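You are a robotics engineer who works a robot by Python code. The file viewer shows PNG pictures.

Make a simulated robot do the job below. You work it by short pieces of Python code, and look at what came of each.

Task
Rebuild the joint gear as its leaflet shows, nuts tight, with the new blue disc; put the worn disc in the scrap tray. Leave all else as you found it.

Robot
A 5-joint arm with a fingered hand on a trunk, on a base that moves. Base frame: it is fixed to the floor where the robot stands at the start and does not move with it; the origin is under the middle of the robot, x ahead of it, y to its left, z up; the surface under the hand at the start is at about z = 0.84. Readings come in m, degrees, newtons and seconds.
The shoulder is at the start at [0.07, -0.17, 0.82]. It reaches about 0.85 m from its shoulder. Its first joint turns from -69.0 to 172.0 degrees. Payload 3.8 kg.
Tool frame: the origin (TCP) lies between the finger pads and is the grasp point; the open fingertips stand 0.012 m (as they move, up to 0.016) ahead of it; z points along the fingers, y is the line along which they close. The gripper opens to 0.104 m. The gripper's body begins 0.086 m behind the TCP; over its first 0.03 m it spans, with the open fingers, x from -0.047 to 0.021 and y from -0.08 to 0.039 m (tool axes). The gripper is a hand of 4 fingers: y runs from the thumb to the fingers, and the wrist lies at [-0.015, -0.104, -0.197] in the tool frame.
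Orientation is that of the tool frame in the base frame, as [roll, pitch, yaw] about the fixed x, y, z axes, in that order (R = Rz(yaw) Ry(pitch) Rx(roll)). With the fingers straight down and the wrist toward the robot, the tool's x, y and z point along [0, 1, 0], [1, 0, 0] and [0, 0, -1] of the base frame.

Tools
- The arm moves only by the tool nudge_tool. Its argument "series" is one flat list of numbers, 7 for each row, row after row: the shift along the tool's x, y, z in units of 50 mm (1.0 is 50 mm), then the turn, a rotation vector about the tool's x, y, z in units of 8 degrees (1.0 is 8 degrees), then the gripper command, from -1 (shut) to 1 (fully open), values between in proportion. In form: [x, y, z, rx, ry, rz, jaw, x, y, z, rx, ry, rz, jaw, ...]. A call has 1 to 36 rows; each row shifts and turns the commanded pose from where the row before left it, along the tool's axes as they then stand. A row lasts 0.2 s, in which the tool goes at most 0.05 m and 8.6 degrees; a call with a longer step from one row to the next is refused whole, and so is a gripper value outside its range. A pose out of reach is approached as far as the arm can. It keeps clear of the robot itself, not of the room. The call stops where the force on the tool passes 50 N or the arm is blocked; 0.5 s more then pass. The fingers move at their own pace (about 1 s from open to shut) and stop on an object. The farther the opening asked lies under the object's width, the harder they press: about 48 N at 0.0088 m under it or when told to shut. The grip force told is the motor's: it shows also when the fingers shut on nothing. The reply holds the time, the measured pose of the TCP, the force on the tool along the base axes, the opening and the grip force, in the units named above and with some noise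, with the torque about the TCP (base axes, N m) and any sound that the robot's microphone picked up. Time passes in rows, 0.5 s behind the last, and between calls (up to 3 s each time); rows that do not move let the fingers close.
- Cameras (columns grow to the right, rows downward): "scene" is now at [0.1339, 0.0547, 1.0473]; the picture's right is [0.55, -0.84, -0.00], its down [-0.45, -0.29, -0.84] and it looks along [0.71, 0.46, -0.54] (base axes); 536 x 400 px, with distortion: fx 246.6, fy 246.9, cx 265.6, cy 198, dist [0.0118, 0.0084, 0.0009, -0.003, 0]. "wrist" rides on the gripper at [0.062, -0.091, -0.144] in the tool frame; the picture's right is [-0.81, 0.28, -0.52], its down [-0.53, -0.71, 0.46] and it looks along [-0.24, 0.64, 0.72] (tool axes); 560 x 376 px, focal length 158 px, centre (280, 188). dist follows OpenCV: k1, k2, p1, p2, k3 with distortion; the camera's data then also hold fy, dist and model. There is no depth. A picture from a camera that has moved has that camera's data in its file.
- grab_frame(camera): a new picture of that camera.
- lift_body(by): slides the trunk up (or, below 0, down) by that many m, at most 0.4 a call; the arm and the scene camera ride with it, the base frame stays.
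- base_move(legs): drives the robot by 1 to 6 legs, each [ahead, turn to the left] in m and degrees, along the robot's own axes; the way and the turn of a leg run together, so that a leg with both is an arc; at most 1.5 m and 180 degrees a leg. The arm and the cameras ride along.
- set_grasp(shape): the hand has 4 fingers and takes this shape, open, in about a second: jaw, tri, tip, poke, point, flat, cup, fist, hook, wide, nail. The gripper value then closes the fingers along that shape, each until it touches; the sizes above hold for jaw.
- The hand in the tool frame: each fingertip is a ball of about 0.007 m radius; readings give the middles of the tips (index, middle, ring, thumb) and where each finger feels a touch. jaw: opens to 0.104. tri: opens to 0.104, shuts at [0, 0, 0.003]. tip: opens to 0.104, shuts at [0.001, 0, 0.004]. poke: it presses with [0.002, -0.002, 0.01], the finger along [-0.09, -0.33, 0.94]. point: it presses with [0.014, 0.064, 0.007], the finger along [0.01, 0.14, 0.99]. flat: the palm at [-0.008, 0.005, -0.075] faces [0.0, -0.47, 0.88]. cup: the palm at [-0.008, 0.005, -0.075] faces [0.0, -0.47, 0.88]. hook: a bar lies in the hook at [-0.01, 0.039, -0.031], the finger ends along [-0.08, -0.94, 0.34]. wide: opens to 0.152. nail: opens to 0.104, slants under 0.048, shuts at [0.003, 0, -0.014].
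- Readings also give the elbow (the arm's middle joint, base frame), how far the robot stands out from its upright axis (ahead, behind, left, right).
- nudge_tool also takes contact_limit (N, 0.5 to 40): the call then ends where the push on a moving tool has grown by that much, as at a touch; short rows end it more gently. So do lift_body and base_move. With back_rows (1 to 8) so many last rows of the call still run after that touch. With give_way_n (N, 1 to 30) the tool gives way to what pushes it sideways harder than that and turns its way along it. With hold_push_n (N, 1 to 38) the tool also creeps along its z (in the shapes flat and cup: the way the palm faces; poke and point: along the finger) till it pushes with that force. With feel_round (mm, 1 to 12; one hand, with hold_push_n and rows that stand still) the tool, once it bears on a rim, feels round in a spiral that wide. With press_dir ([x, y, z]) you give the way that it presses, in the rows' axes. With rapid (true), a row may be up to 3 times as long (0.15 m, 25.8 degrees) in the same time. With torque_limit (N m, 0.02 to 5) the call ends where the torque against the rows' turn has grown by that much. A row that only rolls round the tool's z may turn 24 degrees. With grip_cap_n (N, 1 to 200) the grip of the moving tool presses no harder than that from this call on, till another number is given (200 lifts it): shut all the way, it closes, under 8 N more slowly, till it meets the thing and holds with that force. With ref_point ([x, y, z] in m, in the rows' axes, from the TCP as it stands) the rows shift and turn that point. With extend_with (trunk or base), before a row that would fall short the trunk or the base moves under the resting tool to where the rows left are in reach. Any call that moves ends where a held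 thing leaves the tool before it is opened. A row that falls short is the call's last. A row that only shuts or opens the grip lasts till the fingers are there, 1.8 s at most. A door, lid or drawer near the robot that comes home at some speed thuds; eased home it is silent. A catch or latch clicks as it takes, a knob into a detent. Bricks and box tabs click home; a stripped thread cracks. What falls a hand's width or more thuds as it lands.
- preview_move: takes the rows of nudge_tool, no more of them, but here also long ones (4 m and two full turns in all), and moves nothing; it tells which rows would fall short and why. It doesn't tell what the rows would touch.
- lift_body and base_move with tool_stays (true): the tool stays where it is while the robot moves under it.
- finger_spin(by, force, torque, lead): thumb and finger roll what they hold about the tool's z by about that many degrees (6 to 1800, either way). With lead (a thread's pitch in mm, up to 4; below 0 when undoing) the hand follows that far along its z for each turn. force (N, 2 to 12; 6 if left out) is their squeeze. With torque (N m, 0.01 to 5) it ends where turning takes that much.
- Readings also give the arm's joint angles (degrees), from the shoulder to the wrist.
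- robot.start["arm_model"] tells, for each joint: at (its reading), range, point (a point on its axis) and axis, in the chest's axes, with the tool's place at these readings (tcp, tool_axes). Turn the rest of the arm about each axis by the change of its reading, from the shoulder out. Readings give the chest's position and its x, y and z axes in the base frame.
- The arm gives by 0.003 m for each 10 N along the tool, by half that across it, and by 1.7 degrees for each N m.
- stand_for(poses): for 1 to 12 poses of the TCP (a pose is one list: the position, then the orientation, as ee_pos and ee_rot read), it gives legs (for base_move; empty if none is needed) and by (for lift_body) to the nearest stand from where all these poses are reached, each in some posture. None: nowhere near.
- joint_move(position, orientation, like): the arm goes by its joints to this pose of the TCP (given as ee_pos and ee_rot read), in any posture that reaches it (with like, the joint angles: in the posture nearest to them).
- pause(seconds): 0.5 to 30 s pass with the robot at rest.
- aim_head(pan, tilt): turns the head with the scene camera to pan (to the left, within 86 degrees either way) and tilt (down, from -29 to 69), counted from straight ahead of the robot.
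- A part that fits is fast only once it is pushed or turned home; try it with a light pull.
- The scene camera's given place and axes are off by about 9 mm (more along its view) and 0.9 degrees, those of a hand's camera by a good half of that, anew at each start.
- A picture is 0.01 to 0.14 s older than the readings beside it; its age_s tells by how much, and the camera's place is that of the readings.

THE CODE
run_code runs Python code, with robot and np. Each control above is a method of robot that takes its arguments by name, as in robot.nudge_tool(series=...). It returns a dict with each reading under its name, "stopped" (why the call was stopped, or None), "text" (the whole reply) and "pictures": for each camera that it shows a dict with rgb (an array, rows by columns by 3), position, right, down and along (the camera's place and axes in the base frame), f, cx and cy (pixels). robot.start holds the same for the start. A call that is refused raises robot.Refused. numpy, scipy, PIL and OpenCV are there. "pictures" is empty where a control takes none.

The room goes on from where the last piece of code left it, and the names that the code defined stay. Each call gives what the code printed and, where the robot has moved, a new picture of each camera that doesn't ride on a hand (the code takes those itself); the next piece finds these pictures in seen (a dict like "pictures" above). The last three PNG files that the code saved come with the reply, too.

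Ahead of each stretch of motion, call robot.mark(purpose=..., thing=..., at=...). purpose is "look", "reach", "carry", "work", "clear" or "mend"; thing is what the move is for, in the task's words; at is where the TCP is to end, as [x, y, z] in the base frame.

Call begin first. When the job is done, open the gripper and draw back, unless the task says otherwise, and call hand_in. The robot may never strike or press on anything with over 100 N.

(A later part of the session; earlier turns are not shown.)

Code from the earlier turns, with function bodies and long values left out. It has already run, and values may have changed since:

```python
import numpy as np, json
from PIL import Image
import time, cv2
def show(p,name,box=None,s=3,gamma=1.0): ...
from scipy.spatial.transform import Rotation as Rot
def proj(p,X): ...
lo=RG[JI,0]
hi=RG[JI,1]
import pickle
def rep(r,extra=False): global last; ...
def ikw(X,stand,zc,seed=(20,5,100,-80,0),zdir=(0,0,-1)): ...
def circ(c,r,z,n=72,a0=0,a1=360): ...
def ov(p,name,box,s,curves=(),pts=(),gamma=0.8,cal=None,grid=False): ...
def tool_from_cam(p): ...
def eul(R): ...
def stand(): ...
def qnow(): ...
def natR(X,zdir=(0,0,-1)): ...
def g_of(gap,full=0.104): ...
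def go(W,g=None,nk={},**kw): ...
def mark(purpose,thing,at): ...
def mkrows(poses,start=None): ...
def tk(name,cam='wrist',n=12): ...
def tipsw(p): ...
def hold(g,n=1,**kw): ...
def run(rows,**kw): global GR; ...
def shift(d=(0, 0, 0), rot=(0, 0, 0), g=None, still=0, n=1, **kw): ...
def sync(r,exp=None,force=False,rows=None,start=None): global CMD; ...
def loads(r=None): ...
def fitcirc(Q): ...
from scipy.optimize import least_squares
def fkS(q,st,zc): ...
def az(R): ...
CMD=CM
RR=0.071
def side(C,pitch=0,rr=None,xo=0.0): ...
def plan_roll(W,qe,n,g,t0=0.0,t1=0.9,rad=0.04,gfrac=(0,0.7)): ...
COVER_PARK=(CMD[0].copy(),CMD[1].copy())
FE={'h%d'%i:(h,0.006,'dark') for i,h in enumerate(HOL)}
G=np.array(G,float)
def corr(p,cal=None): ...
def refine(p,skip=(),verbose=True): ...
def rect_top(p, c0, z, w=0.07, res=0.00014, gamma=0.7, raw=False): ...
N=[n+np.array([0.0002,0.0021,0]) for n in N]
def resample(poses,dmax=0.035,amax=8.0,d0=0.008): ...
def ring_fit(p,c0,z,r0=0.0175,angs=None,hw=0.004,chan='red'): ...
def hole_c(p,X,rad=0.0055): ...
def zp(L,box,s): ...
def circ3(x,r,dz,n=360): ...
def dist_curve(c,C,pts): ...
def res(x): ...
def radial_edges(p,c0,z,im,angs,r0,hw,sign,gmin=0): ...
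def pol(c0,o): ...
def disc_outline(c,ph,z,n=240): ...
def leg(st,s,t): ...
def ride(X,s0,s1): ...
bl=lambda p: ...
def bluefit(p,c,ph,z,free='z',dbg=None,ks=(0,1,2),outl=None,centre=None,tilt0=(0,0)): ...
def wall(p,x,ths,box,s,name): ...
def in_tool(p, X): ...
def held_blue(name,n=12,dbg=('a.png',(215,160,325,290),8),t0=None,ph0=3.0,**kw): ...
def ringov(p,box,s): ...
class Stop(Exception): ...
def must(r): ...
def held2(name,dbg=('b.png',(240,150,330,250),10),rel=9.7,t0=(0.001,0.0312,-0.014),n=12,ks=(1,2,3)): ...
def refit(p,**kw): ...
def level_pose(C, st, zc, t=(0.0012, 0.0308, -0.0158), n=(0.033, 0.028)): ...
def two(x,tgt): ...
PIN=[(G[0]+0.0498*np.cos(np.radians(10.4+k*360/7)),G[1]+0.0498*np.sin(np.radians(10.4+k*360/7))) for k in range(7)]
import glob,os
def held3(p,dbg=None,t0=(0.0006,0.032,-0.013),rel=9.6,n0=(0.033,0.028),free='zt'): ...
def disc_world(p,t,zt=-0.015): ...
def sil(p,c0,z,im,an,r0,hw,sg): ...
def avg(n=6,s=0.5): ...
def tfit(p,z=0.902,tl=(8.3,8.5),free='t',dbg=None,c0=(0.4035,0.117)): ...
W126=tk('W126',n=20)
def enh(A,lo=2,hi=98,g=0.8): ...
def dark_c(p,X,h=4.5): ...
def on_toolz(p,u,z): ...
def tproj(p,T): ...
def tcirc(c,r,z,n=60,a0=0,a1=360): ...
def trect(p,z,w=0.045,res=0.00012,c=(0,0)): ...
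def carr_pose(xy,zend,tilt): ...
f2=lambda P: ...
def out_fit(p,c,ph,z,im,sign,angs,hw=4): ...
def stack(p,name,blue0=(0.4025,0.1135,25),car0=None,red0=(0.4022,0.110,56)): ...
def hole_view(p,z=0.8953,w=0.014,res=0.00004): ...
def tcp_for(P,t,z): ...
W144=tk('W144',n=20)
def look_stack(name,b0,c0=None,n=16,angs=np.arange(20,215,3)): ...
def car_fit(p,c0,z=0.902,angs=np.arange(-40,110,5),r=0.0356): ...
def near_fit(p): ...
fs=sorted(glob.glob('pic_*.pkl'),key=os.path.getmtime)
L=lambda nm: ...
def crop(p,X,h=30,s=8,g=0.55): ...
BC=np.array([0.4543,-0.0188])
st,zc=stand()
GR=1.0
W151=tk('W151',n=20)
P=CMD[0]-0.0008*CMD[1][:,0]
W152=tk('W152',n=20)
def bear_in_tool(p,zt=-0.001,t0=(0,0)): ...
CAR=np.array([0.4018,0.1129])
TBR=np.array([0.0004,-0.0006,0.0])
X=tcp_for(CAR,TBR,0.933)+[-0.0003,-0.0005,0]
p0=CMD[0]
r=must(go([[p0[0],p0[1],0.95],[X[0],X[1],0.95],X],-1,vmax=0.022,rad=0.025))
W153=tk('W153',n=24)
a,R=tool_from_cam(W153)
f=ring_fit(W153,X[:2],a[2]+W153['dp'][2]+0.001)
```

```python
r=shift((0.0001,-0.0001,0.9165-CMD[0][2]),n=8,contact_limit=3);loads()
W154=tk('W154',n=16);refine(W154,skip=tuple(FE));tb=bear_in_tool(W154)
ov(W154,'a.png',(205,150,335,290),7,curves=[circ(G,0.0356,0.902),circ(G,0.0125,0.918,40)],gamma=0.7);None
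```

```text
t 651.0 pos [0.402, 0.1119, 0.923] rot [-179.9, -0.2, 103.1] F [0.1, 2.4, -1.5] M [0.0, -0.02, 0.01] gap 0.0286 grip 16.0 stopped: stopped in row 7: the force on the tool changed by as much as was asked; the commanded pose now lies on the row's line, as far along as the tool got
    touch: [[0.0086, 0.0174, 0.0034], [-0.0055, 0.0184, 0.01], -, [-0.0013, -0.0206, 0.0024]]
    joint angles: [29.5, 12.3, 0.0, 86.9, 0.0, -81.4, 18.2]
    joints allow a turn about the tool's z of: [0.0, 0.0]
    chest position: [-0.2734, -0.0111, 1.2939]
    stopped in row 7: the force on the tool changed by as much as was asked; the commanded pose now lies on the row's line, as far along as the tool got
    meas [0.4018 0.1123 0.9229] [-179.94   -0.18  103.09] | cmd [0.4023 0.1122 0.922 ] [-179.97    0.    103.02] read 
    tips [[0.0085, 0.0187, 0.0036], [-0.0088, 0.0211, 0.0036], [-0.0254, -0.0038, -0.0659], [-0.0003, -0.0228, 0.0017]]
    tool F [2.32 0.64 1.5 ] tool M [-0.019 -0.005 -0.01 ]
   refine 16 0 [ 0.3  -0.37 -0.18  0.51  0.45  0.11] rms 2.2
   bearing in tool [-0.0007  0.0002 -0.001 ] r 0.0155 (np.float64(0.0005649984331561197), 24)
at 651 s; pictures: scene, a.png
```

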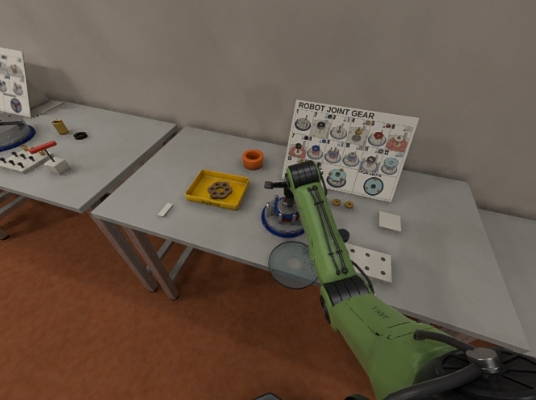

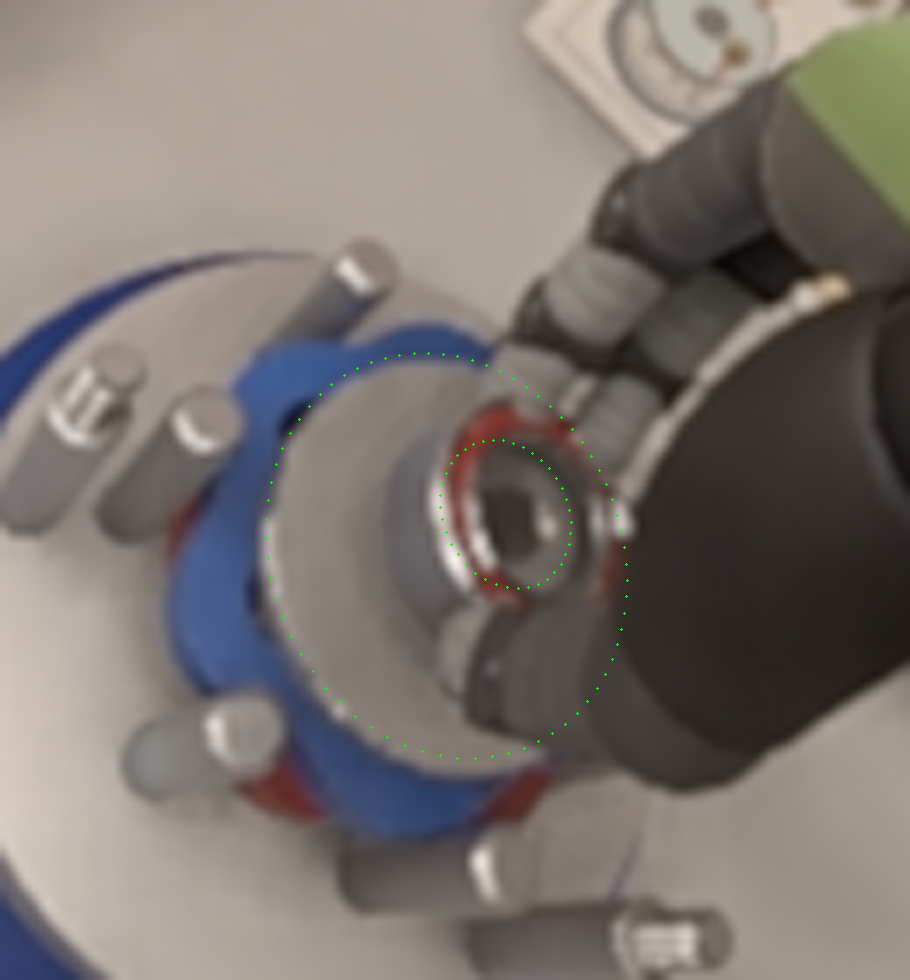

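```python
mark('clear','red bearing',CMD[0])
r=hold(g_of(0.05),1);loads()
W155=tk('W155',n=20);refine(W155,skip=tuple(FE))
ov(W155,'a.png',(205,150,335,290),7,curves=[circ(G,0.0356,0.902),circ(G,0.0125,0.918,40),circ(G,0.0168,0.9155,40),disc_outline((0.4027,0.1173),27.9,0.8945)],gamma=0.7);None
```

```text
t 652.5 pos [0.402, 0.1121, 0.9234] rot [-179.9, -0.2, 103.2] F [-0.1, -0.2, -0.6] M [0.0, -0.01, 0.01] gap 0.0504 grip 0.0 stopped: None
    mean force: [-0.21, 0.48, -0.64]
    joint angles: [29.6, 12.2, 0.0, 86.9, 0.0, -81.5, 18.1]
    joints allow a turn about the tool's z of: [0.0, 0.0]
    chest position: [-0.2734, -0.0111, 1.2939]
    meas [0.4017 0.1128 0.9234] [-179.93   -0.2   103.17] | cmd [0.4023 0.1122 0.922 ] [-179.97    0.    103.02] kept 
    tips [[0.0083, 0.0327, 0.0044], [-0.008, 0.0315, 0.0039], [-0.0255, -0.0078, -0.0565], [0.0001, -0.033, 0.003]]
    tool F [ 0.51 -0.1   0.64] tool M [-0.01  -0.002 -0.01 ]
   refine 17 0 [ 0.2  -0.41  0.11  0.6   0.84  0.14] rms 2.21
at 652 s; pictures: scene, a.png
```

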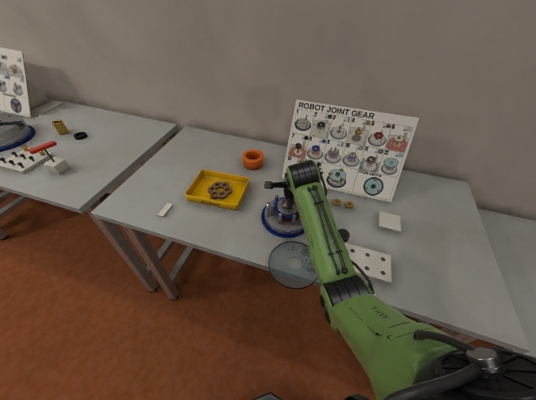

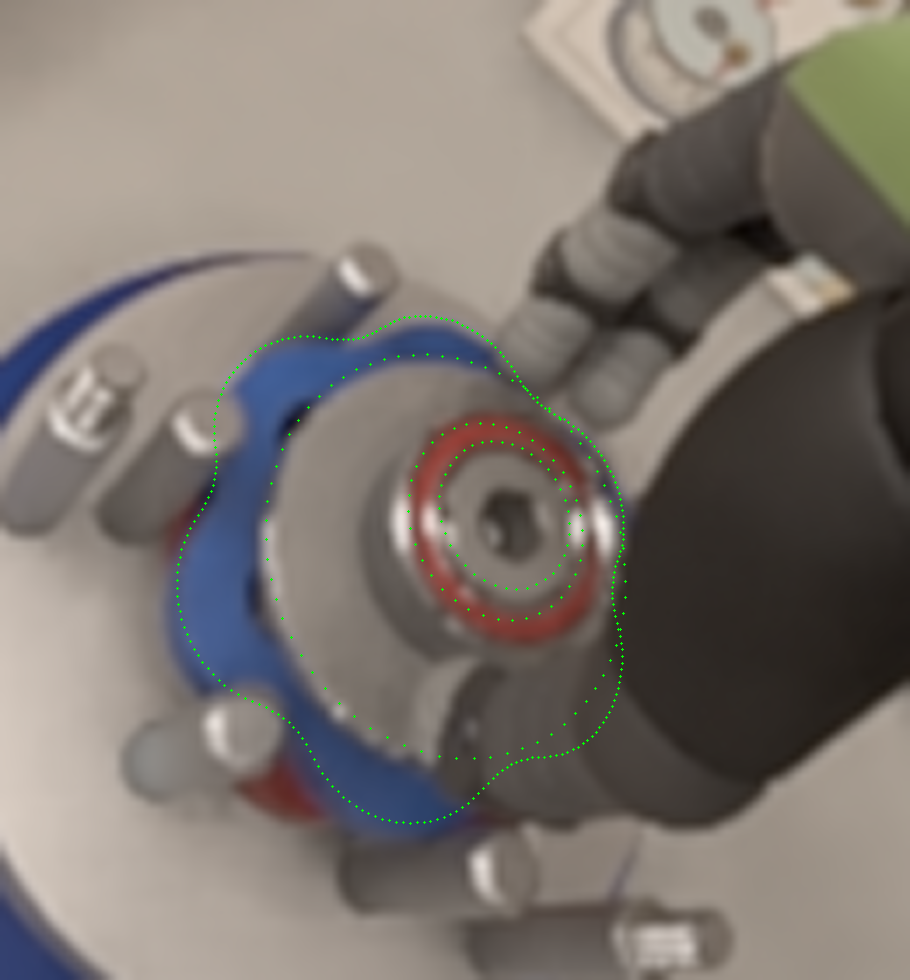

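```python
p=W155;a=p['rgb'].astype(float)
for z in (0.914,0.9155,0.917): print(z,ring_fit(p,G,z))
for q in (W153,W155):
    a=q['rgb'].astype(float)
    print(car_fit(q,CAR,angs=np.arange(10,66,3)),out_fit(q,(0.4016,0.116),27,0.8945,a[...,2]-a[...,0],-1,np.r_[np.arange(18,95,2)],hw=3),out_fit(q,(0.4016,0.116),27,0.8855,a[...,2]-a[...,0],-1,np.r_[np.arange(126,156,2),np.arange(176,212,2)],hw=3),car_fit(q,CAR,z=0.8965,angs=np.arange(110,200,4)))
Image.fromarray(np.hstack([rect_top(q,G,0.8945,w=0.07,res=0.0002,gamma=0.6) for q in (W153,W155)])).save('a.png')
print(ring_fit(L('W76'),G,0.9155) if os.path.exists('pic_W76.pkl') else None)
for fn in fs[70:100]:
    p=pickle.load(open(fn,'rb'))
    if 'r' in p and fn[4]=='W': print(fn[4:-4],p['r']['clock'],p['r']['ee_pos'],p['r']['ee_rot'],p['r']['shape'],p['r']['finger_gap'])
```

```text
0.914 (array([0.4039, 0.1114, 0.0172]), np.float64(0.0002991297807191127), 34)
0.9155 (array([0.4029, 0.1118, 0.0171]), np.float64(0.00029589815312927977), 34)
0.917 (array([0.4019, 0.1122, 0.0169]), np.float64(0.00029269542872540814), 34)
(array([0.4024, 0.1137]), 0.53, 18) (array([ 0.4015,  0.1172, 26.6006]), 0.14, 39) (array([ 0.4024,  0.1171, 28.0614]), 0.48, 32) (array([0.403 , 0.1134]), 0.38, 23)
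(array([0.402 , 0.1127]), 0.2, 14) (array([ 0.4015,  0.1161, 26.6825]), 0.15, 39) (array([ 0.4022,  0.1158, 28.9039]), 0.43, 32) (array([0.4027, 0.1117]), 0.37, 23)
Traceback (most recent call last):
  File "code220", line 7, in <module>
    print(ring_fit(L('W76'),G,0.9155) if os.path.exists('pic_W76.pkl') else None)
          ~~~~~~~~^^^^^^^^^^^^^^^^^^^
  File "code109", line 12, in ring_fit
    x,sd=fitcirc(np.array(Q));c0=x[:2];r0=x[2]
         ~~~~~~~^^^^^^^^^^^^^
  File "code76", line 21, in fitcirc
    f=least_squares(lambda x:np.linalg.norm(Q-x[:2],axis=1)-x[2],[*Q.mean(0),0.05],loss='soft_l1',f_scale=0.0004);return f.x,np.std(f.fun)
                                                                 ^^^^^^^^^^^^^^^^^
TypeError: Value after * must be an iterable, not numpy.float64
at 652 s; pictures: a.png
```

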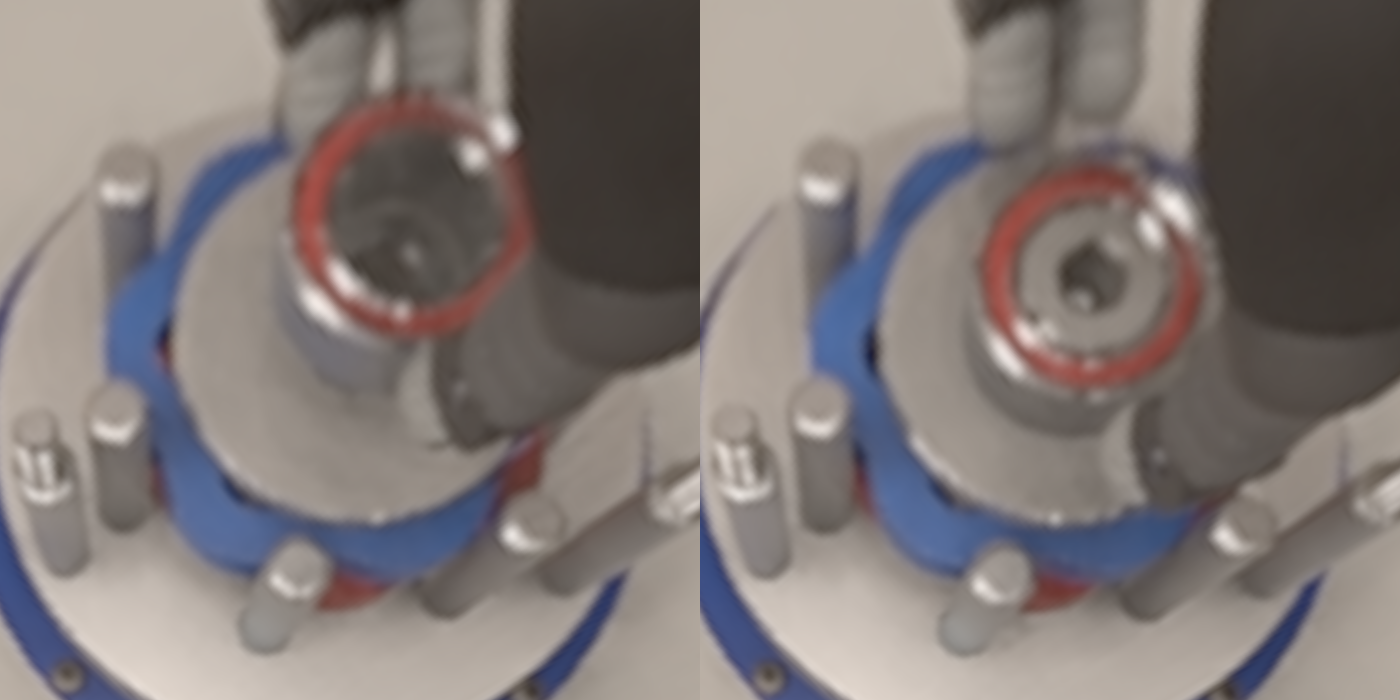

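```python
V1=np.array([0.4252,0.0722]);TI=(0.0085,0.044,0.0035)
X=tcp_for(V1,TI,0.8962)+[-0.0005,-0.0005,0];print(X,eul(natR(X)))
mark('mend','new blue disc and carrier',X)
p0=CMD[0]
r=must(go([[p0[0],p0[1],0.948],[X[0],X[1],0.948],[X[0],X[1],0.924]],g_of(0.074),vmax=0.02,rad=0.01,gfrac=(0.3,0.7)))
W156=tk('W156',n=16);near_fit(W156);print(np.round(tipsw(W156),4));print(ring_fit(W156,G,0.916))
r=must(go([X],GR,vmax=0.008,nk=dict(contact_limit=2.5)));loads()
W157=tk('W157',n=16);near_fit(W157);print(np.round(tipsw(W157),4));print(ring_fit(W157,G,0.916))
ov(W157,'a.png',(180,145,340,305),6,curves=[disc_outline((0.4027,0.1173),27.9,0.8945),circ(G,0.0356,0.902)]+[circ(p_,0.006,0.911,24) for p_ in PIN],pts=tipsw(W157),gamma=0.7);None
```

```text
[0.3818 0.0588 0.8962] [180.       0.      95.7126]
t 654.1 pos [0.3808, 0.0592, 0.9264] rot [-179.8, 0.0, 94.6] F [0.1, 0.9, 0.4] M [-0.03, 0.01, -0.01] gap 0.0721 grip 0.1 stopped: None
    joint angles: [23.0, 17.3, 0.0, 97.0, 0.0, -87.3, 27.3]
    joints allow a turn about the tool's z of: [0.0, 0.0]
    chest position: [-0.2734, -0.0111, 1.2939]
    meas [0.3813 0.0593 0.9257] [-179.87   -0.08   94.56] | cmd [0.3818 0.0588 0.924 ] [180.     0.    94.67] kept 
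    tips [[0.0084, 0.0435, 0.0042], [-0.0085, 0.0444, 0.0039], [-0.0255, -0.0078, -0.0565], [-0.0006, -0.0454, 0.0035]]
(array([0.4015, 0.1128]), 0.19, 23) (array([ 0.402 ,  0.1157, 27.8045]), 0.34, 43) (array([ 0.4017,  0.1158, 29.1851]), 0.36, 25)
[[0.4244 0.0706 0.9212]
 [0.4267 0.0538 0.9215]
 [0.376  0.0326 0.9818]
 [0.3365 0.0546 0.9219]]
(array([0.4022, 0.1123, 0.0168]), np.float64(0.0002971050829843365), 35)
t 655.6 pos [0.3816, 0.0577, 0.8972] rot [-179.8, -0.1, 95.5] F [-0.7, -0.4, -0.1] M [-0.02, -0.02, 0.05] gap 0.0721 grip 0.0 stopped: None
    joint angles: [21.0, 16.8, 0.0, 94.1, 0.0, -82.2, 27.0]
    joints allow a turn about the tool's z of: [0.0, 0.0]
    chest position: [-0.2734, -0.0112, 1.2939]
    meas [0.3815 0.0586 0.8972] [-179.84   -0.12   95.53] | cmd [0.3818 0.0588 0.8962] [-180.     -0.     95.71] kept 
    tips [[0.0084, 0.0435, 0.0042], [-0.0085, 0.0444, 0.0039], [-0.0255, -0.0078, -0.0565], [-0.0006, -0.0454, 0.0035]]
    tool F [-0.33 -0.74  0.1 ] tool M [-0.018 -0.022 -0.05 ]
(array([0.4019, 0.1127]), 0.23, 20) (array([ 0.4026,  0.1158, 27.6393]), 0.48, 43) (array([ 0.4017,  0.1157, 29.4019]), 0.23, 24)
[[0.4247 0.0705 0.893 ]
 [0.4272 0.0538 0.8933]
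 [0.377  0.0317 0.9537]
 [0.3371 0.053  0.8938]]
(array([0.4028, 0.1125, 0.0169]), np.float64(0.0002870068768036444), 32)
at 656 s; pictures: scene, a.png
```

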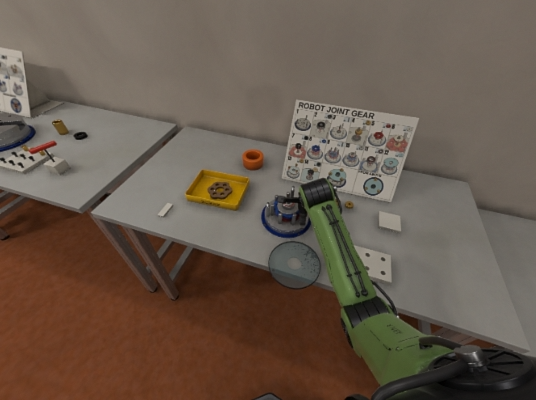

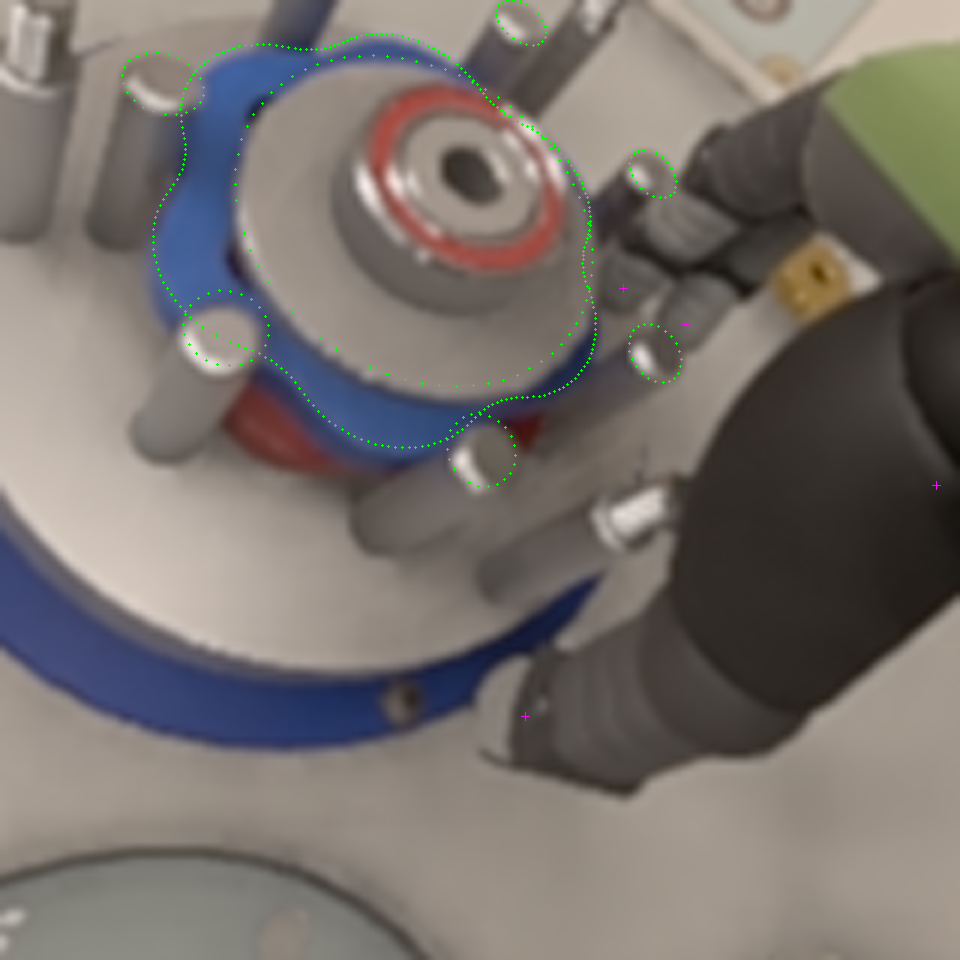

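```python
R=CMD[1];p0=CMD[0]
path=[(0.0003,0.003),(0.0005,0.005),(0.0006,0.0062),(0.0006,0.007)]
r=run(mkrows([(p0+[d[0],d[1],0],R,GR) for d in path]),contact_limit=4)
W158=tk('W158',n=20);near_fit(W158);print(np.round(tipsw(W158)[0],4));print(ring_fit(W158,G,0.916))
ov(W158,'a.png',(180,145,340,305),6,curves=[disc_outline((0.4027,0.1173),27.9,0.8945),circ(G,0.0356,0.902)]+[circ(p_,0.006,0.911,24) for p_ in PIN],gamma=0.7);None
```

```text
t 657.0 pos [0.3833, 0.0637, 0.8979] rot [-179.7, -0.3, 96.2] F [0.1, 0.0, 0.0] M [-0.02, -0.02, -0.02] gap 0.0722 grip 0.2 stopped: None
    joint angles: [21.6, 16.2, 0.0, 93.4, 0.0, -81.9, 26.3]
    joints allow a turn about the tool's z of: [0.0, 0.0]
    chest position: [-0.2734, -0.0112, 1.2939]
    meas [0.3822 0.0648 0.8973] [-179.74   -0.34   96.21] | cmd [0.3824 0.0658 0.8962] [-180.     -0.     95.71] kept 
    tips [[0.0084, 0.0435, 0.0042], [-0.0085, 0.0444, 0.0039], [-0.0255, -0.0078, -0.0565], [-0.0006, -0.0454, 0.0035]]
(array([0.4011, 0.114 ]), 0.19, 20) (array([ 0.4017,  0.117 , 28.4075]), 0.41, 43) (array([ 0.4013,  0.117 , 30.2222]), 0.21, 25)
[0.424  0.0776 0.8921]
(array([0.4023, 0.1137, 0.0168]), np.float64(0.00026728649019564036), 32)
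at 658 s; pictures: scene, a.png
```

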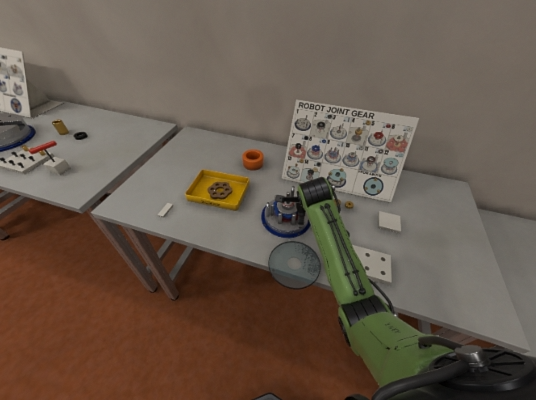

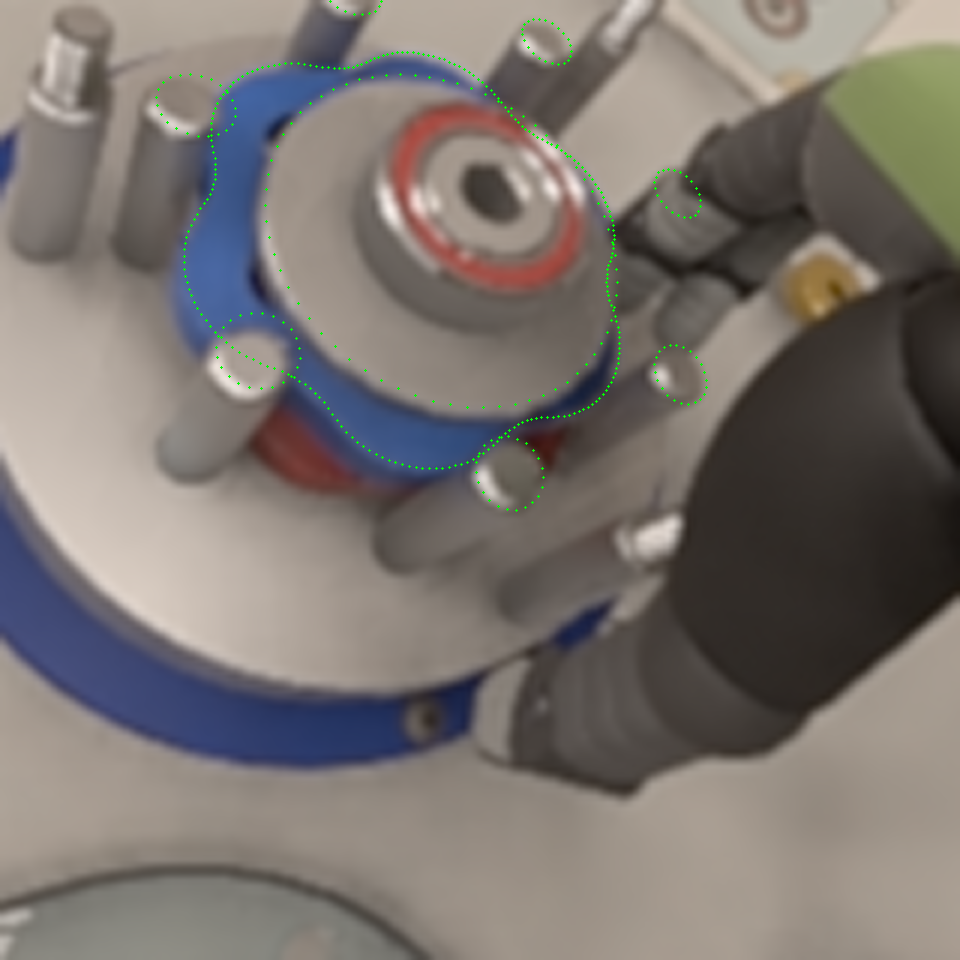

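```python
HP=np.array([[x,y,z] for x in (-0.047,-0.012,0.024) for y in (-0.06,0,0.06) for z in (-0.129,-0.06,-0.02)]+[[x,y,0.012] for x in (-0.016,0.016) for y in (-0.035,0.035)]+
  [[0.062+a,-0.091+b,-0.144+c] for a in (-.02,.02) for b in (-.02,.02) for c in (-.02,.02)]+[[-0.015+a,-0.104+b,-0.197+c] for a in (-.04,.04) for b in (-.04,.04) for c in (-.04,.04)])
def clear(p,R,HPx=None):
    W=p+(HP if HPx is None else HPx)@R.T;out={}
    def cyl(c,r,z): 
        dh=np.linalg.norm(W[:,:2]-c,axis=1)-r;dz=W[:,2]-z;return np.where((dh>0)&(dz>0),np.hypot(dh,dz),np.maximum(dh,dz)).min()
    dx=0.1965+0.0432*W[:,1]-W[:,0];dz=W[:,2]-0.8406;out['bench']=np.where((dx>0)&(dz>0),np.hypot(dx,dz),np.maximum(dx,dz)).min()
    out['cover']=cyl(np.array([0.234,0.05]),0.077,0.847);out['gear']=cyl(np.array(G),0.075,0.93);out['knob']=cyl(np.array([0.309,-0.066]),0.025,0.945)
    return out
pe,Re,qe=side([0.234,0.05,0.8428],1.0,rr=RR+0.032);print(pe,eul(Re),qe)
p0=CMD[0];CMD0=CMD
up=np.array([p0[0]-0.002,p0[1]-0.005,0.955])
ok,q_,Ru=ikw(up,st,zc,seed=qnow());CMD=(up,Ru)
poses,Q=plan_roll([[0.33,0.075,0.985],[0.25,0.075,0.985],[0.153,-0.005,0.925],pe+[-0.002,-0.001,0.02],pe],qe,240,g_of(0.028),t0=0.0,t1=0.86,rad=0.04)
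for i in range(0,240,12): print(i,np.round(poses[i][0],3),np.round(Q[i],0),{k:round(float(v),3) for k,v in clear(*poses[i][:2]).items()})
ps=resample(poses);print(len(ps));CMD=CMD0
```

```text
[ 0.1498 -0.0094  0.8428] [-89.       0.     -54.7895] [ -40.1121   14.2946  120.463   -26.2296 -166.4949]
0 [0.38  0.061 0.955] [ 25.  18. 100. -92.  26.] {'bench': 0.102, 'cover': 0.102, 'gear': 0.013, 'knob': 0.06}
12 [0.371 0.063 0.96 ] [ 22.  17. 105. -89.  17.] {'bench': 0.104, 'cover': 0.101, 'gear': 0.016, 'knob': 0.058}
24 [0.361 0.066 0.967] [ 19.  17. 110. -85.   7.] {'bench': 0.107, 'cover': 0.101, 'gear': 0.024, 'knob': 0.06}
36 [0.348 0.07  0.974] [ 15.  16. 115. -82.  -4.] {'bench': 0.11, 'cover': 0.104, 'gear': 0.034, 'knob': 0.066}
48 [0.333 0.072 0.979] [ 11.  15. 120. -78. -15.] {'bench': 0.114, 'cover': 0.108, 'gear': 0.039, 'knob': 0.074}
60 [0.316 0.074 0.983] [  7.  13. 124. -74. -27.] {'bench': 0.117, 'cover': 0.111, 'gear': 0.041, 'knob': 0.082}
72 [0.296 0.075 0.985] [  2.  12. 128. -70. -39.] {'bench': 0.12, 'cover': 0.113, 'gear': 0.044, 'knob': 0.085}
84 [0.276 0.074 0.984] [ -3.  10. 132. -66. -51.] {'bench': 0.121, 'cover': 0.115, 'gear': 0.056, 'knob': 0.089}
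96 [0.256 0.07  0.981] [ -8.   8. 134. -61. -63.] {'bench': 0.12, 'cover': 0.113, 'gear': 0.071, 'knob': 0.092}
108 [0.237 0.062 0.975] [-14.   6. 136. -57. -76.] {'bench': 0.11, 'cover': 0.103, 'gear': 0.087, 'knob': 0.091}
120 [0.22  0.05  0.967] [-19.   6. 137. -53. -88.] {'bench': 0.092, 'cover': 0.085, 'gear': 0.1, 'knob': 0.089}
132 [0.205 0.038 0.957] [ -25.    7.  138.  -49. -100.] {'bench': 0.075, 'cover': 0.065, 'gear': 0.116, 'knob': 0.089}
144 [0.19  0.025 0.948] [ -30.    9.  138.  -45. -112.] {'bench': 0.064, 'cover': 0.046, 'gear': 0.135, 'knob': 0.094}
156 [0.175 0.014 0.939] [ -35.   11.  137.  -41. -124.] {'bench': 0.059, 'cover': 0.031, 'gear': 0.156, 'knob': 0.101}
168 [0.163 0.003 0.927] [ -39.   15.  136.  -37. -135.] {'bench': 0.053, 'cover': 0.028, 'gear': 0.174, 'knob': 0.109}
180 [ 0.154 -0.004  0.911] [ -42.   17.  133.  -33. -146.] {'bench': 0.043, 'cover': 0.028, 'gear': 0.186, 'knob': 0.116}
192 [ 0.15  -0.008  0.894] [ -43.   19.  130.  -30. -156.] {'bench': 0.033, 'cover': 0.016, 'gear': 0.189, 'knob': 0.122}
204 [ 0.149 -0.009  0.878] [ -43.   19.  126.  -27. -165.] {'bench': 0.025, 'cover': 0.012, 'gear': 0.189, 'knob': 0.123}
216 [ 0.149 -0.01   0.864] [ -42.   17.  124.  -26. -166.] {'bench': 0.026, 'cover': 0.014, 'gear': 0.191, 'knob': 0.123}
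228 [ 0.149 -0.01   0.852] [ -41.   15.  122.  -26. -166.] {'bench': 0.027, 'cover': 0.015, 'gear': 0.192, 'knob': 0.124}
29
at 658 s; pictures: none, as the robot has not moved
```

```python
p0=CMD[0];CMD0=CMD
pre=[(x,natR(x),GR) for x in (p0+[-0.001,-0.004,0.004],p0+[-0.002,-0.005,0.018],p0+[-0.002,-0.005,0.038],up)]
CMD=(up,pre[-1][1])
poses,Q=plan_roll([[0.33,0.075,0.985],[0.25,0.075,0.985],[0.15,-0.006,0.925],pe+[-0.004,-0.003,0.025],pe],qe,240,g_of(0.028),t0=0.0,t1=0.86,rad=0.04)
ps=resample(poses,d0=0.012);CMD=CMD0
rows=mkrows(pre+ps);A=np.array(rows).reshape(-1,7);print(len(A),np.round(np.linalg.norm(A[:,3:6],axis=1)*8,1),np.round(np.linalg.norm(A[:,:3],axis=1)*50))
pv_=robot.preview_move(series=rows)['text'];print(pv_)
assert 'every row is in reach' in pv_
mark('reach','clear cover',COVER_PARK[0])
r=must(run(rows))
W159=tk('W159',n=40);show(W159,'a.png',s=2.5,gamma=0.8)
```

```text
33 [0.4 0.7 0.7 0.7 7.5 7.8 8.1 8.2 7.3 8.3 7.2 8.1 7.9 7.6 7.4 8.3 7.4 7.8 8.2 7.5 7.6 7.8 8.1 7.2 8.6 7.4 7.3 8.  8.2 7.9 7.3 2.6 2.4] [ 6. 14. 20. 21.  6.  8.  9. 10.  9. 11. 10. 12. 13. 13. 14. 16. 14. 15. 15. 13. 13. 13. 13. 11. 12. 10. 10. 11. 12. 13. 12. 21. 15.]
every row is in reach
fingertips at the last pose, as now bent (base frame): [[0.159, -0.014, 0.799], [0.149, 0.0, 0.799], [0.09, -0.022, 0.849], [0.152, -0.008, 0.888]]
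t 664.8 pos [0.1493, -0.0093, 0.8434] rot [-88.8, 0.1, -54.8] F [0.9, 0.9, 0.4] M [0.02, -0.01, 0.0] gap 0.0307 grip 0.1 stopped: None
    joint angles: [-40.3, 13.7, 0.0, 120.6, 0.0, -26.0, -167.0]
    joints allow a turn about the tool's z of: [0.0, 0.0]
    chest position: [-0.2734, -0.0113, 1.2939]
    meas [ 0.1491 -0.0088  0.8429] [-88.83   0.12 -54.8 ] | cmd [ 0.1498 -0.0094  0.8428] [-89.     0.   -54.79] kept 
    tips [[0.0083, 0.0206, 0.0043], [-0.0089, 0.021, 0.0045], [-0.0255, -0.0078, -0.0565], [-0.0001, -0.0225, 0.0029]]
at 665 s; pictures: scene, a.png
```

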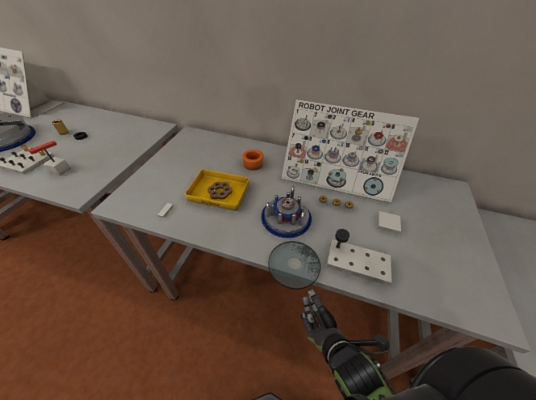

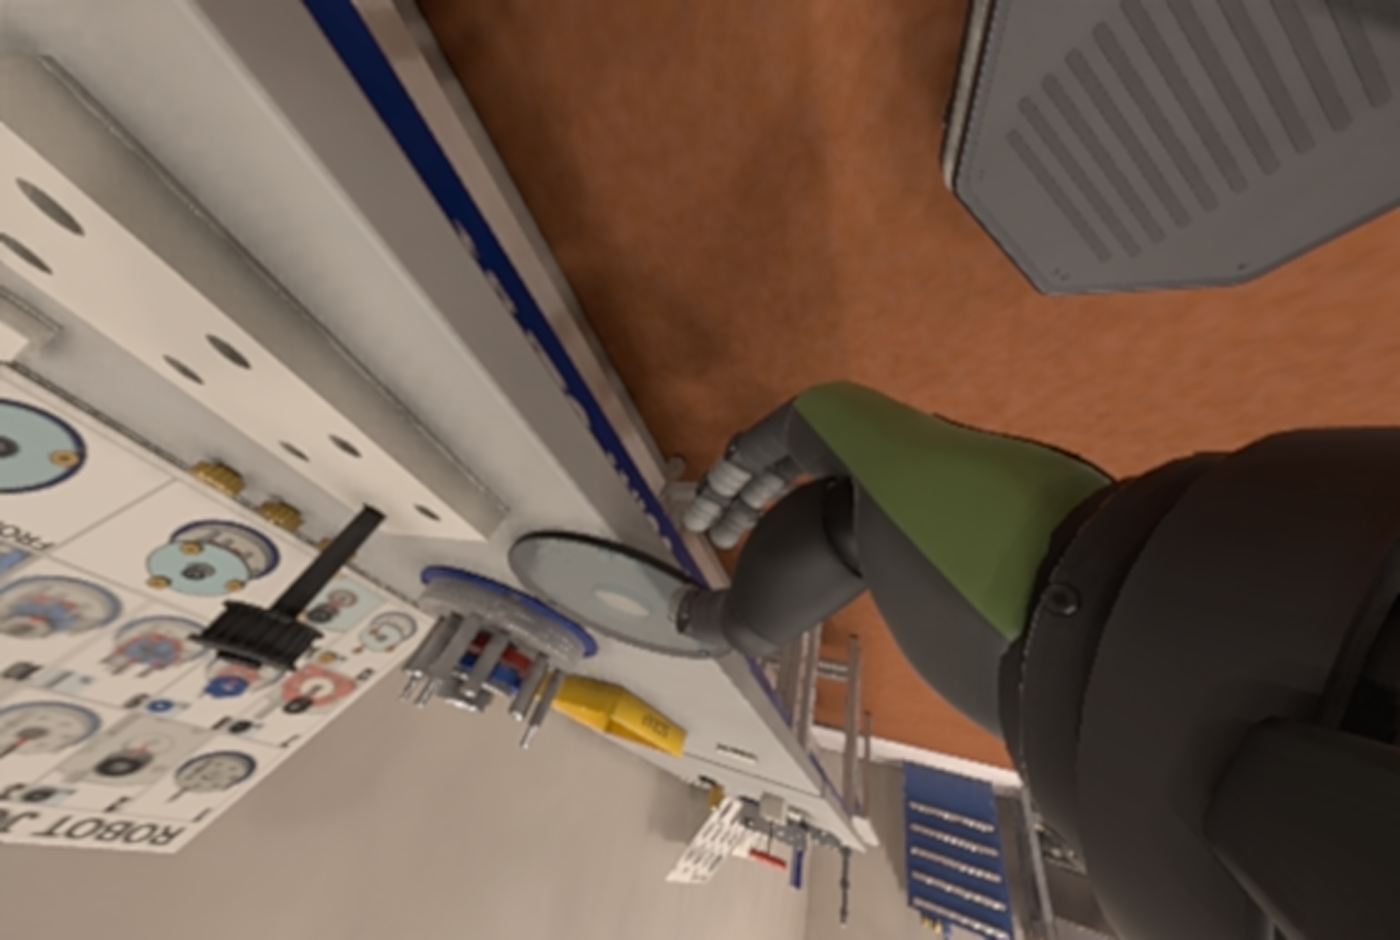

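```python
S159=tk('S159','scene',n=100)
ims=[]
CP0=np.array([0.234,0.05])
for p in (S159,W126,W144,W157,L('S70'),W159):
    if p['cam']=='wrist' and p is not W159: refine(p,verbose=False)
    A=enh(rect_top(p,CP0,0.8466,w=0.09,res=0.0004,raw=True),5,99.5,1.2).copy();n=225
    cv2.circle(A,(n,n),int(0.077/0.0004),(0,255,0),1)
    for an in np.radians(np.array([-2.5,117.5,237.5])+7.55): cv2.circle(A,(int(round(n-0.0669*np.sin(an)/0.0004)),int(round(n-0.0669*np.cos(an)/0.0004))),18,(0,255,0),1)
    ims.append(A)
Image.fromarray(np.vstack([np.hstack(ims[:3]),np.hstack(ims[3:])])).save('a.png')
```

```text
at 665 s; pictures: a.png
```

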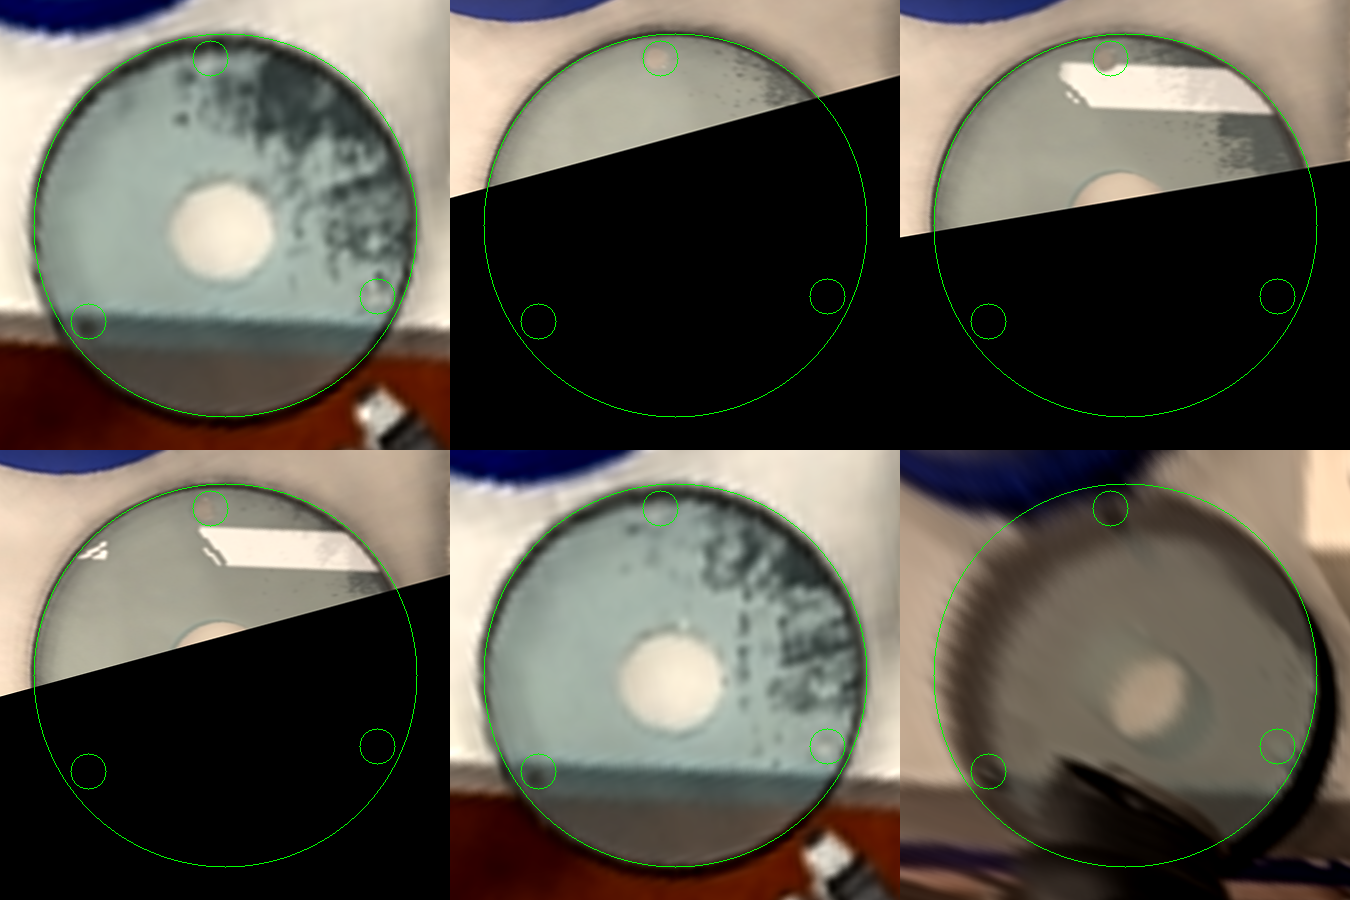

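```python
ims=[]
for p in (W126,W144,W156,W157,W158):
    refine(p,verbose=False,skip=('n0','n1','n2'));a=p['rgb'].astype(float);ch=a[...,0]-a[...,1]*0.97;c=corr(p)
    def vis(P): 
        u=proj(c,P);return (u[:,1]<371)&(u[:,0]>3)
    H=CP0+0.0669*np.array([np.cos(np.radians(5.5)),np.sin(np.radians(5.5))])
    o=radial_edges(p,H,0.8466,ch,np.arange(0,360,15),0.0048,0.0025,-1);Q=np.c_[H[0]+o[:,1]*np.cos(np.radians(o[:,0])),H[1]+o[:,1]*np.sin(np.radians(o[:,0]))]
    fh=least_squares(lambda x:(np.linalg.norm(Q-x[:2],axis=1)-x[2])/0.0003,[*H,0.0045],loss='soft_l1',x_scale=0.001).x
    an=np.arange(-70,95,4);an=an[vis(circ(CP0,0.082,0.8436,len(an),an[0],an[-1]))]
    o=radial_edges(p,CP0,0.8436,ch,an,0.077,0.004,1);Q=np.c_[CP0[0]+o[:,1]*np.cos(np.radians(o[:,0])),CP0[1]+o[:,1]*np.sin(np.radians(o[:,0]))];fr=fitcirc(Q)
    an=np.arange(-70,95,6);an=an[vis(circ(CP0,0.021,0.8436,len(an),an[0],an[-1]))];fb=None
    if len(an)>8:
        o=radial_edges(p,CP0,0.8436,ch,an,0.021,0.003,-1);Q=np.c_[CP0[0]+o[:,1]*np.cos(np.radians(o[:,0])),CP0[1]+o[:,1]*np.sin(np.radians(o[:,0]))];fb=np.round(fitcirc(Q)[0],4)
    print(np.round(c['position'],3),'hole',np.round(fh,4),'rim',np.round(fr[0],4),round(fr[1],5),'bore',fb,'ang',np.degrees(np.arctan2(*(fh[:2]-fr[0][:2])[::-1])).round(2),np.linalg.norm(fh[:2]-fr[0][:2]).round(4))
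    A=enh(rect_top(p,H,0.8466,w=0.014,res=0.0001,raw=True),2,98,1.0).copy();cv2.circle(A,(140,140),45,(0,255,0),1);ims.append(A)
Image.fromarray(np.hstack(ims)).save('a.png')
print(N, [np.degrees(np.arctan2(n[1]-G[1],n[0]-G[0])).round(2) for n in N])
```

```text
[0.331 0.097 1.114] hole [0.3008 0.0576 0.0044] rim [0.2347 0.0509 0.0768] 0.00022 bore None ang 5.78 0.0664
[0.292 0.132 1.076] hole [0.301  0.0582 0.0041] rim [0.2333 0.0503 0.0778] 0.00063 bore [0.2335 0.0504 0.021 ] ang 6.65 0.0682
[0.289 0.117 1.073] hole [0.3004 0.0581 0.0041] rim [0.2334 0.0503 0.0775] 0.00034 bore [0.2335 0.0505 0.0212] ang 6.6 0.0674
[0.287 0.115 1.045] hole [0.3002 0.0581 0.0045] rim [0.2332 0.0503 0.0778] 0.00031 bore [0.2334 0.0506 0.0213] ang 6.61 0.0675
[0.288 0.12  1.045] hole [0.3004 0.0584 0.0045] rim [0.2335 0.0506 0.0776] 0.00027 bore None ang 6.68 0.0674
[array([0.4692, 0.1114, 0.9322]), array([0.3715, 0.1735, 0.9322]), array([0.3665, 0.0578, 0.9322])] [np.float64(-2.44), np.float64(117.57), np.float64(-122.55)]
at 665 s; pictures: a.png
```

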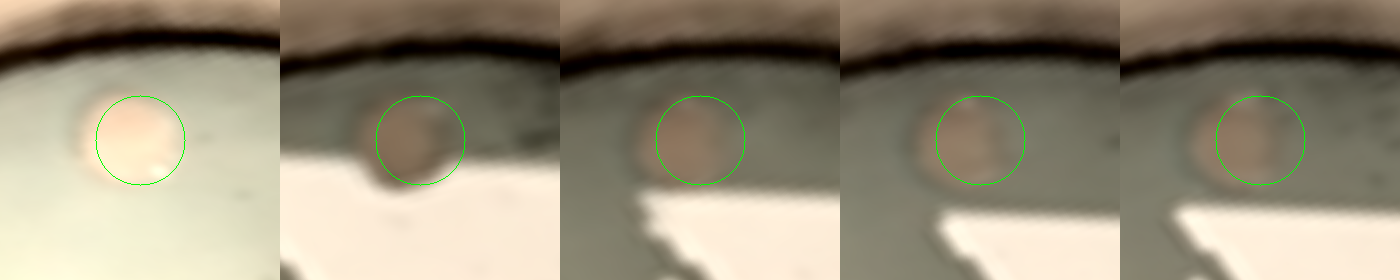

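```python
def side2(C,pitch=0,roll=0,rr=None,xo=0.0,seed=(0,10,105,-45,-165)):
    st,zc=stand();rr=RR if rr is None else rr
    def Rc_(R): return R@Rot.from_rotvec([-pitch,0,-roll],degrees=True).as_matrix()
    def res(q):
        p,R,_=fkS(q,st,zc);Rc=Rc_(R);c=p+Rc[:,2]*rr+Rc[:,0]*xo
        return np.r_[c-np.array(C),0.3*Rc[0,1],0.3*Rc[1,1],0.05*(Rc[2,1]+1)]
    s=least_squares(res,np.array(seed,float),bounds=(np.array(lo,float),np.array(hi,float)),xtol=1e-12,ftol=1e-12);p,R,_=fkS(s.x,st,zc)
    if np.linalg.norm(s.fun)>2e-4: raise Exception('unreach %s'%s.x)
    return p,R,s.x,az(Rc_(R))
CPK=np.array([0.2336,0.0505,0.8436])
for pt,ro in ((0,0),(1,0),(2,0),(3.4,0),(0,1),(0,-1)):
    a_=side2(CPK,pt,ro);b_=side2([G[0],G[1],0.925],pt,ro);print(pt,ro,'park az %.2f'%a_[3],np.round(a_[2],1),'seat az %.2f'%b_[3],np.round(b_[2],1))
for z in (0.9145,0.93,0.945): print(z,side2([G[0],G[1],z],3.4)[3])
for xo in (-0.004,0.004): print(xo,side2(CPK,1,0,xo=xo)[3],side2([G[0],G[1],0.925],3.4,xo=xo)[3])
ims=[]
for nm in ('W64','W65','W66','W67','W68'):
    p=L(nm);print(nm,p['r']['clock'],p['r']['ee_pos'],p['r']['ee_rot'])
    ims.append(np.rot90(ov(p,None,(205,170,325,275),5,gamma=0.7),2))
ims.append(ims[-1]*0)
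Image.fromarray(np.vstack([np.hstack(ims[:3]),np.hstack(ims[3:])])).save('a.png')
```

```text
0 0 park az 33.19 [ -34.1   11.2  119.6  -32.6 -168.4] seat az 25.71 [  -1.4   11.1  111.7  -58.1 -166.1]
1 0 park az 33.49 [ -34.3   11.4  118.9  -30.7 -168.3] seat az 25.99 [  -1.9   11.3  111.5  -56.4 -166. ]
2 0 park az 33.79 [ -34.5   11.6  118.3  -28.8 -168.3] seat az 26.26 [  -2.4   11.4  111.3  -54.6 -166. ]
3.4 0 park az 34.21 [ -34.7   11.9  117.3  -26.1 -168.3] seat az 26.65 [  -3.    11.7  110.9  -52.2 -165.9]
0 1 park az 32.45 [ -34.    10.8  119.7  -32.7 -167.5] seat az 25.11 [  -1.3   10.9  111.8  -58.2 -165.1]
0 -1 park az 33.93 [ -34.1   11.6  119.5  -32.4 -169.2] seat az 26.32 [  -1.5   11.3  111.7  -58.1 -167. ]
0.9145 26.84508415897722
0.93 26.559456750631554
0.945 26.26531885320827
-0.004 33.47195397884113 26.328399799733088
0.004 33.51782320114234 26.97975741191075
W64 418.7 [0.3391, 0.0824, 0.9157] [-89.7, -0.2, -63.9]
W65 420.1 [0.339, 0.0822, 0.9193] [-90.1, -0.2, -64.0]
W66 422.0 [0.3363, 0.0821, 0.9438] [-88.2, 0.0, -63.9]
W67 425.1 [0.1761, 0.0094, 0.8641] [-86.4, -0.1, -55.4]
W68 427.0 [0.1758, 0.0108, 0.8437] [-86.4, 0.0, -55.8]
at 665 s; pictures: a.png
```

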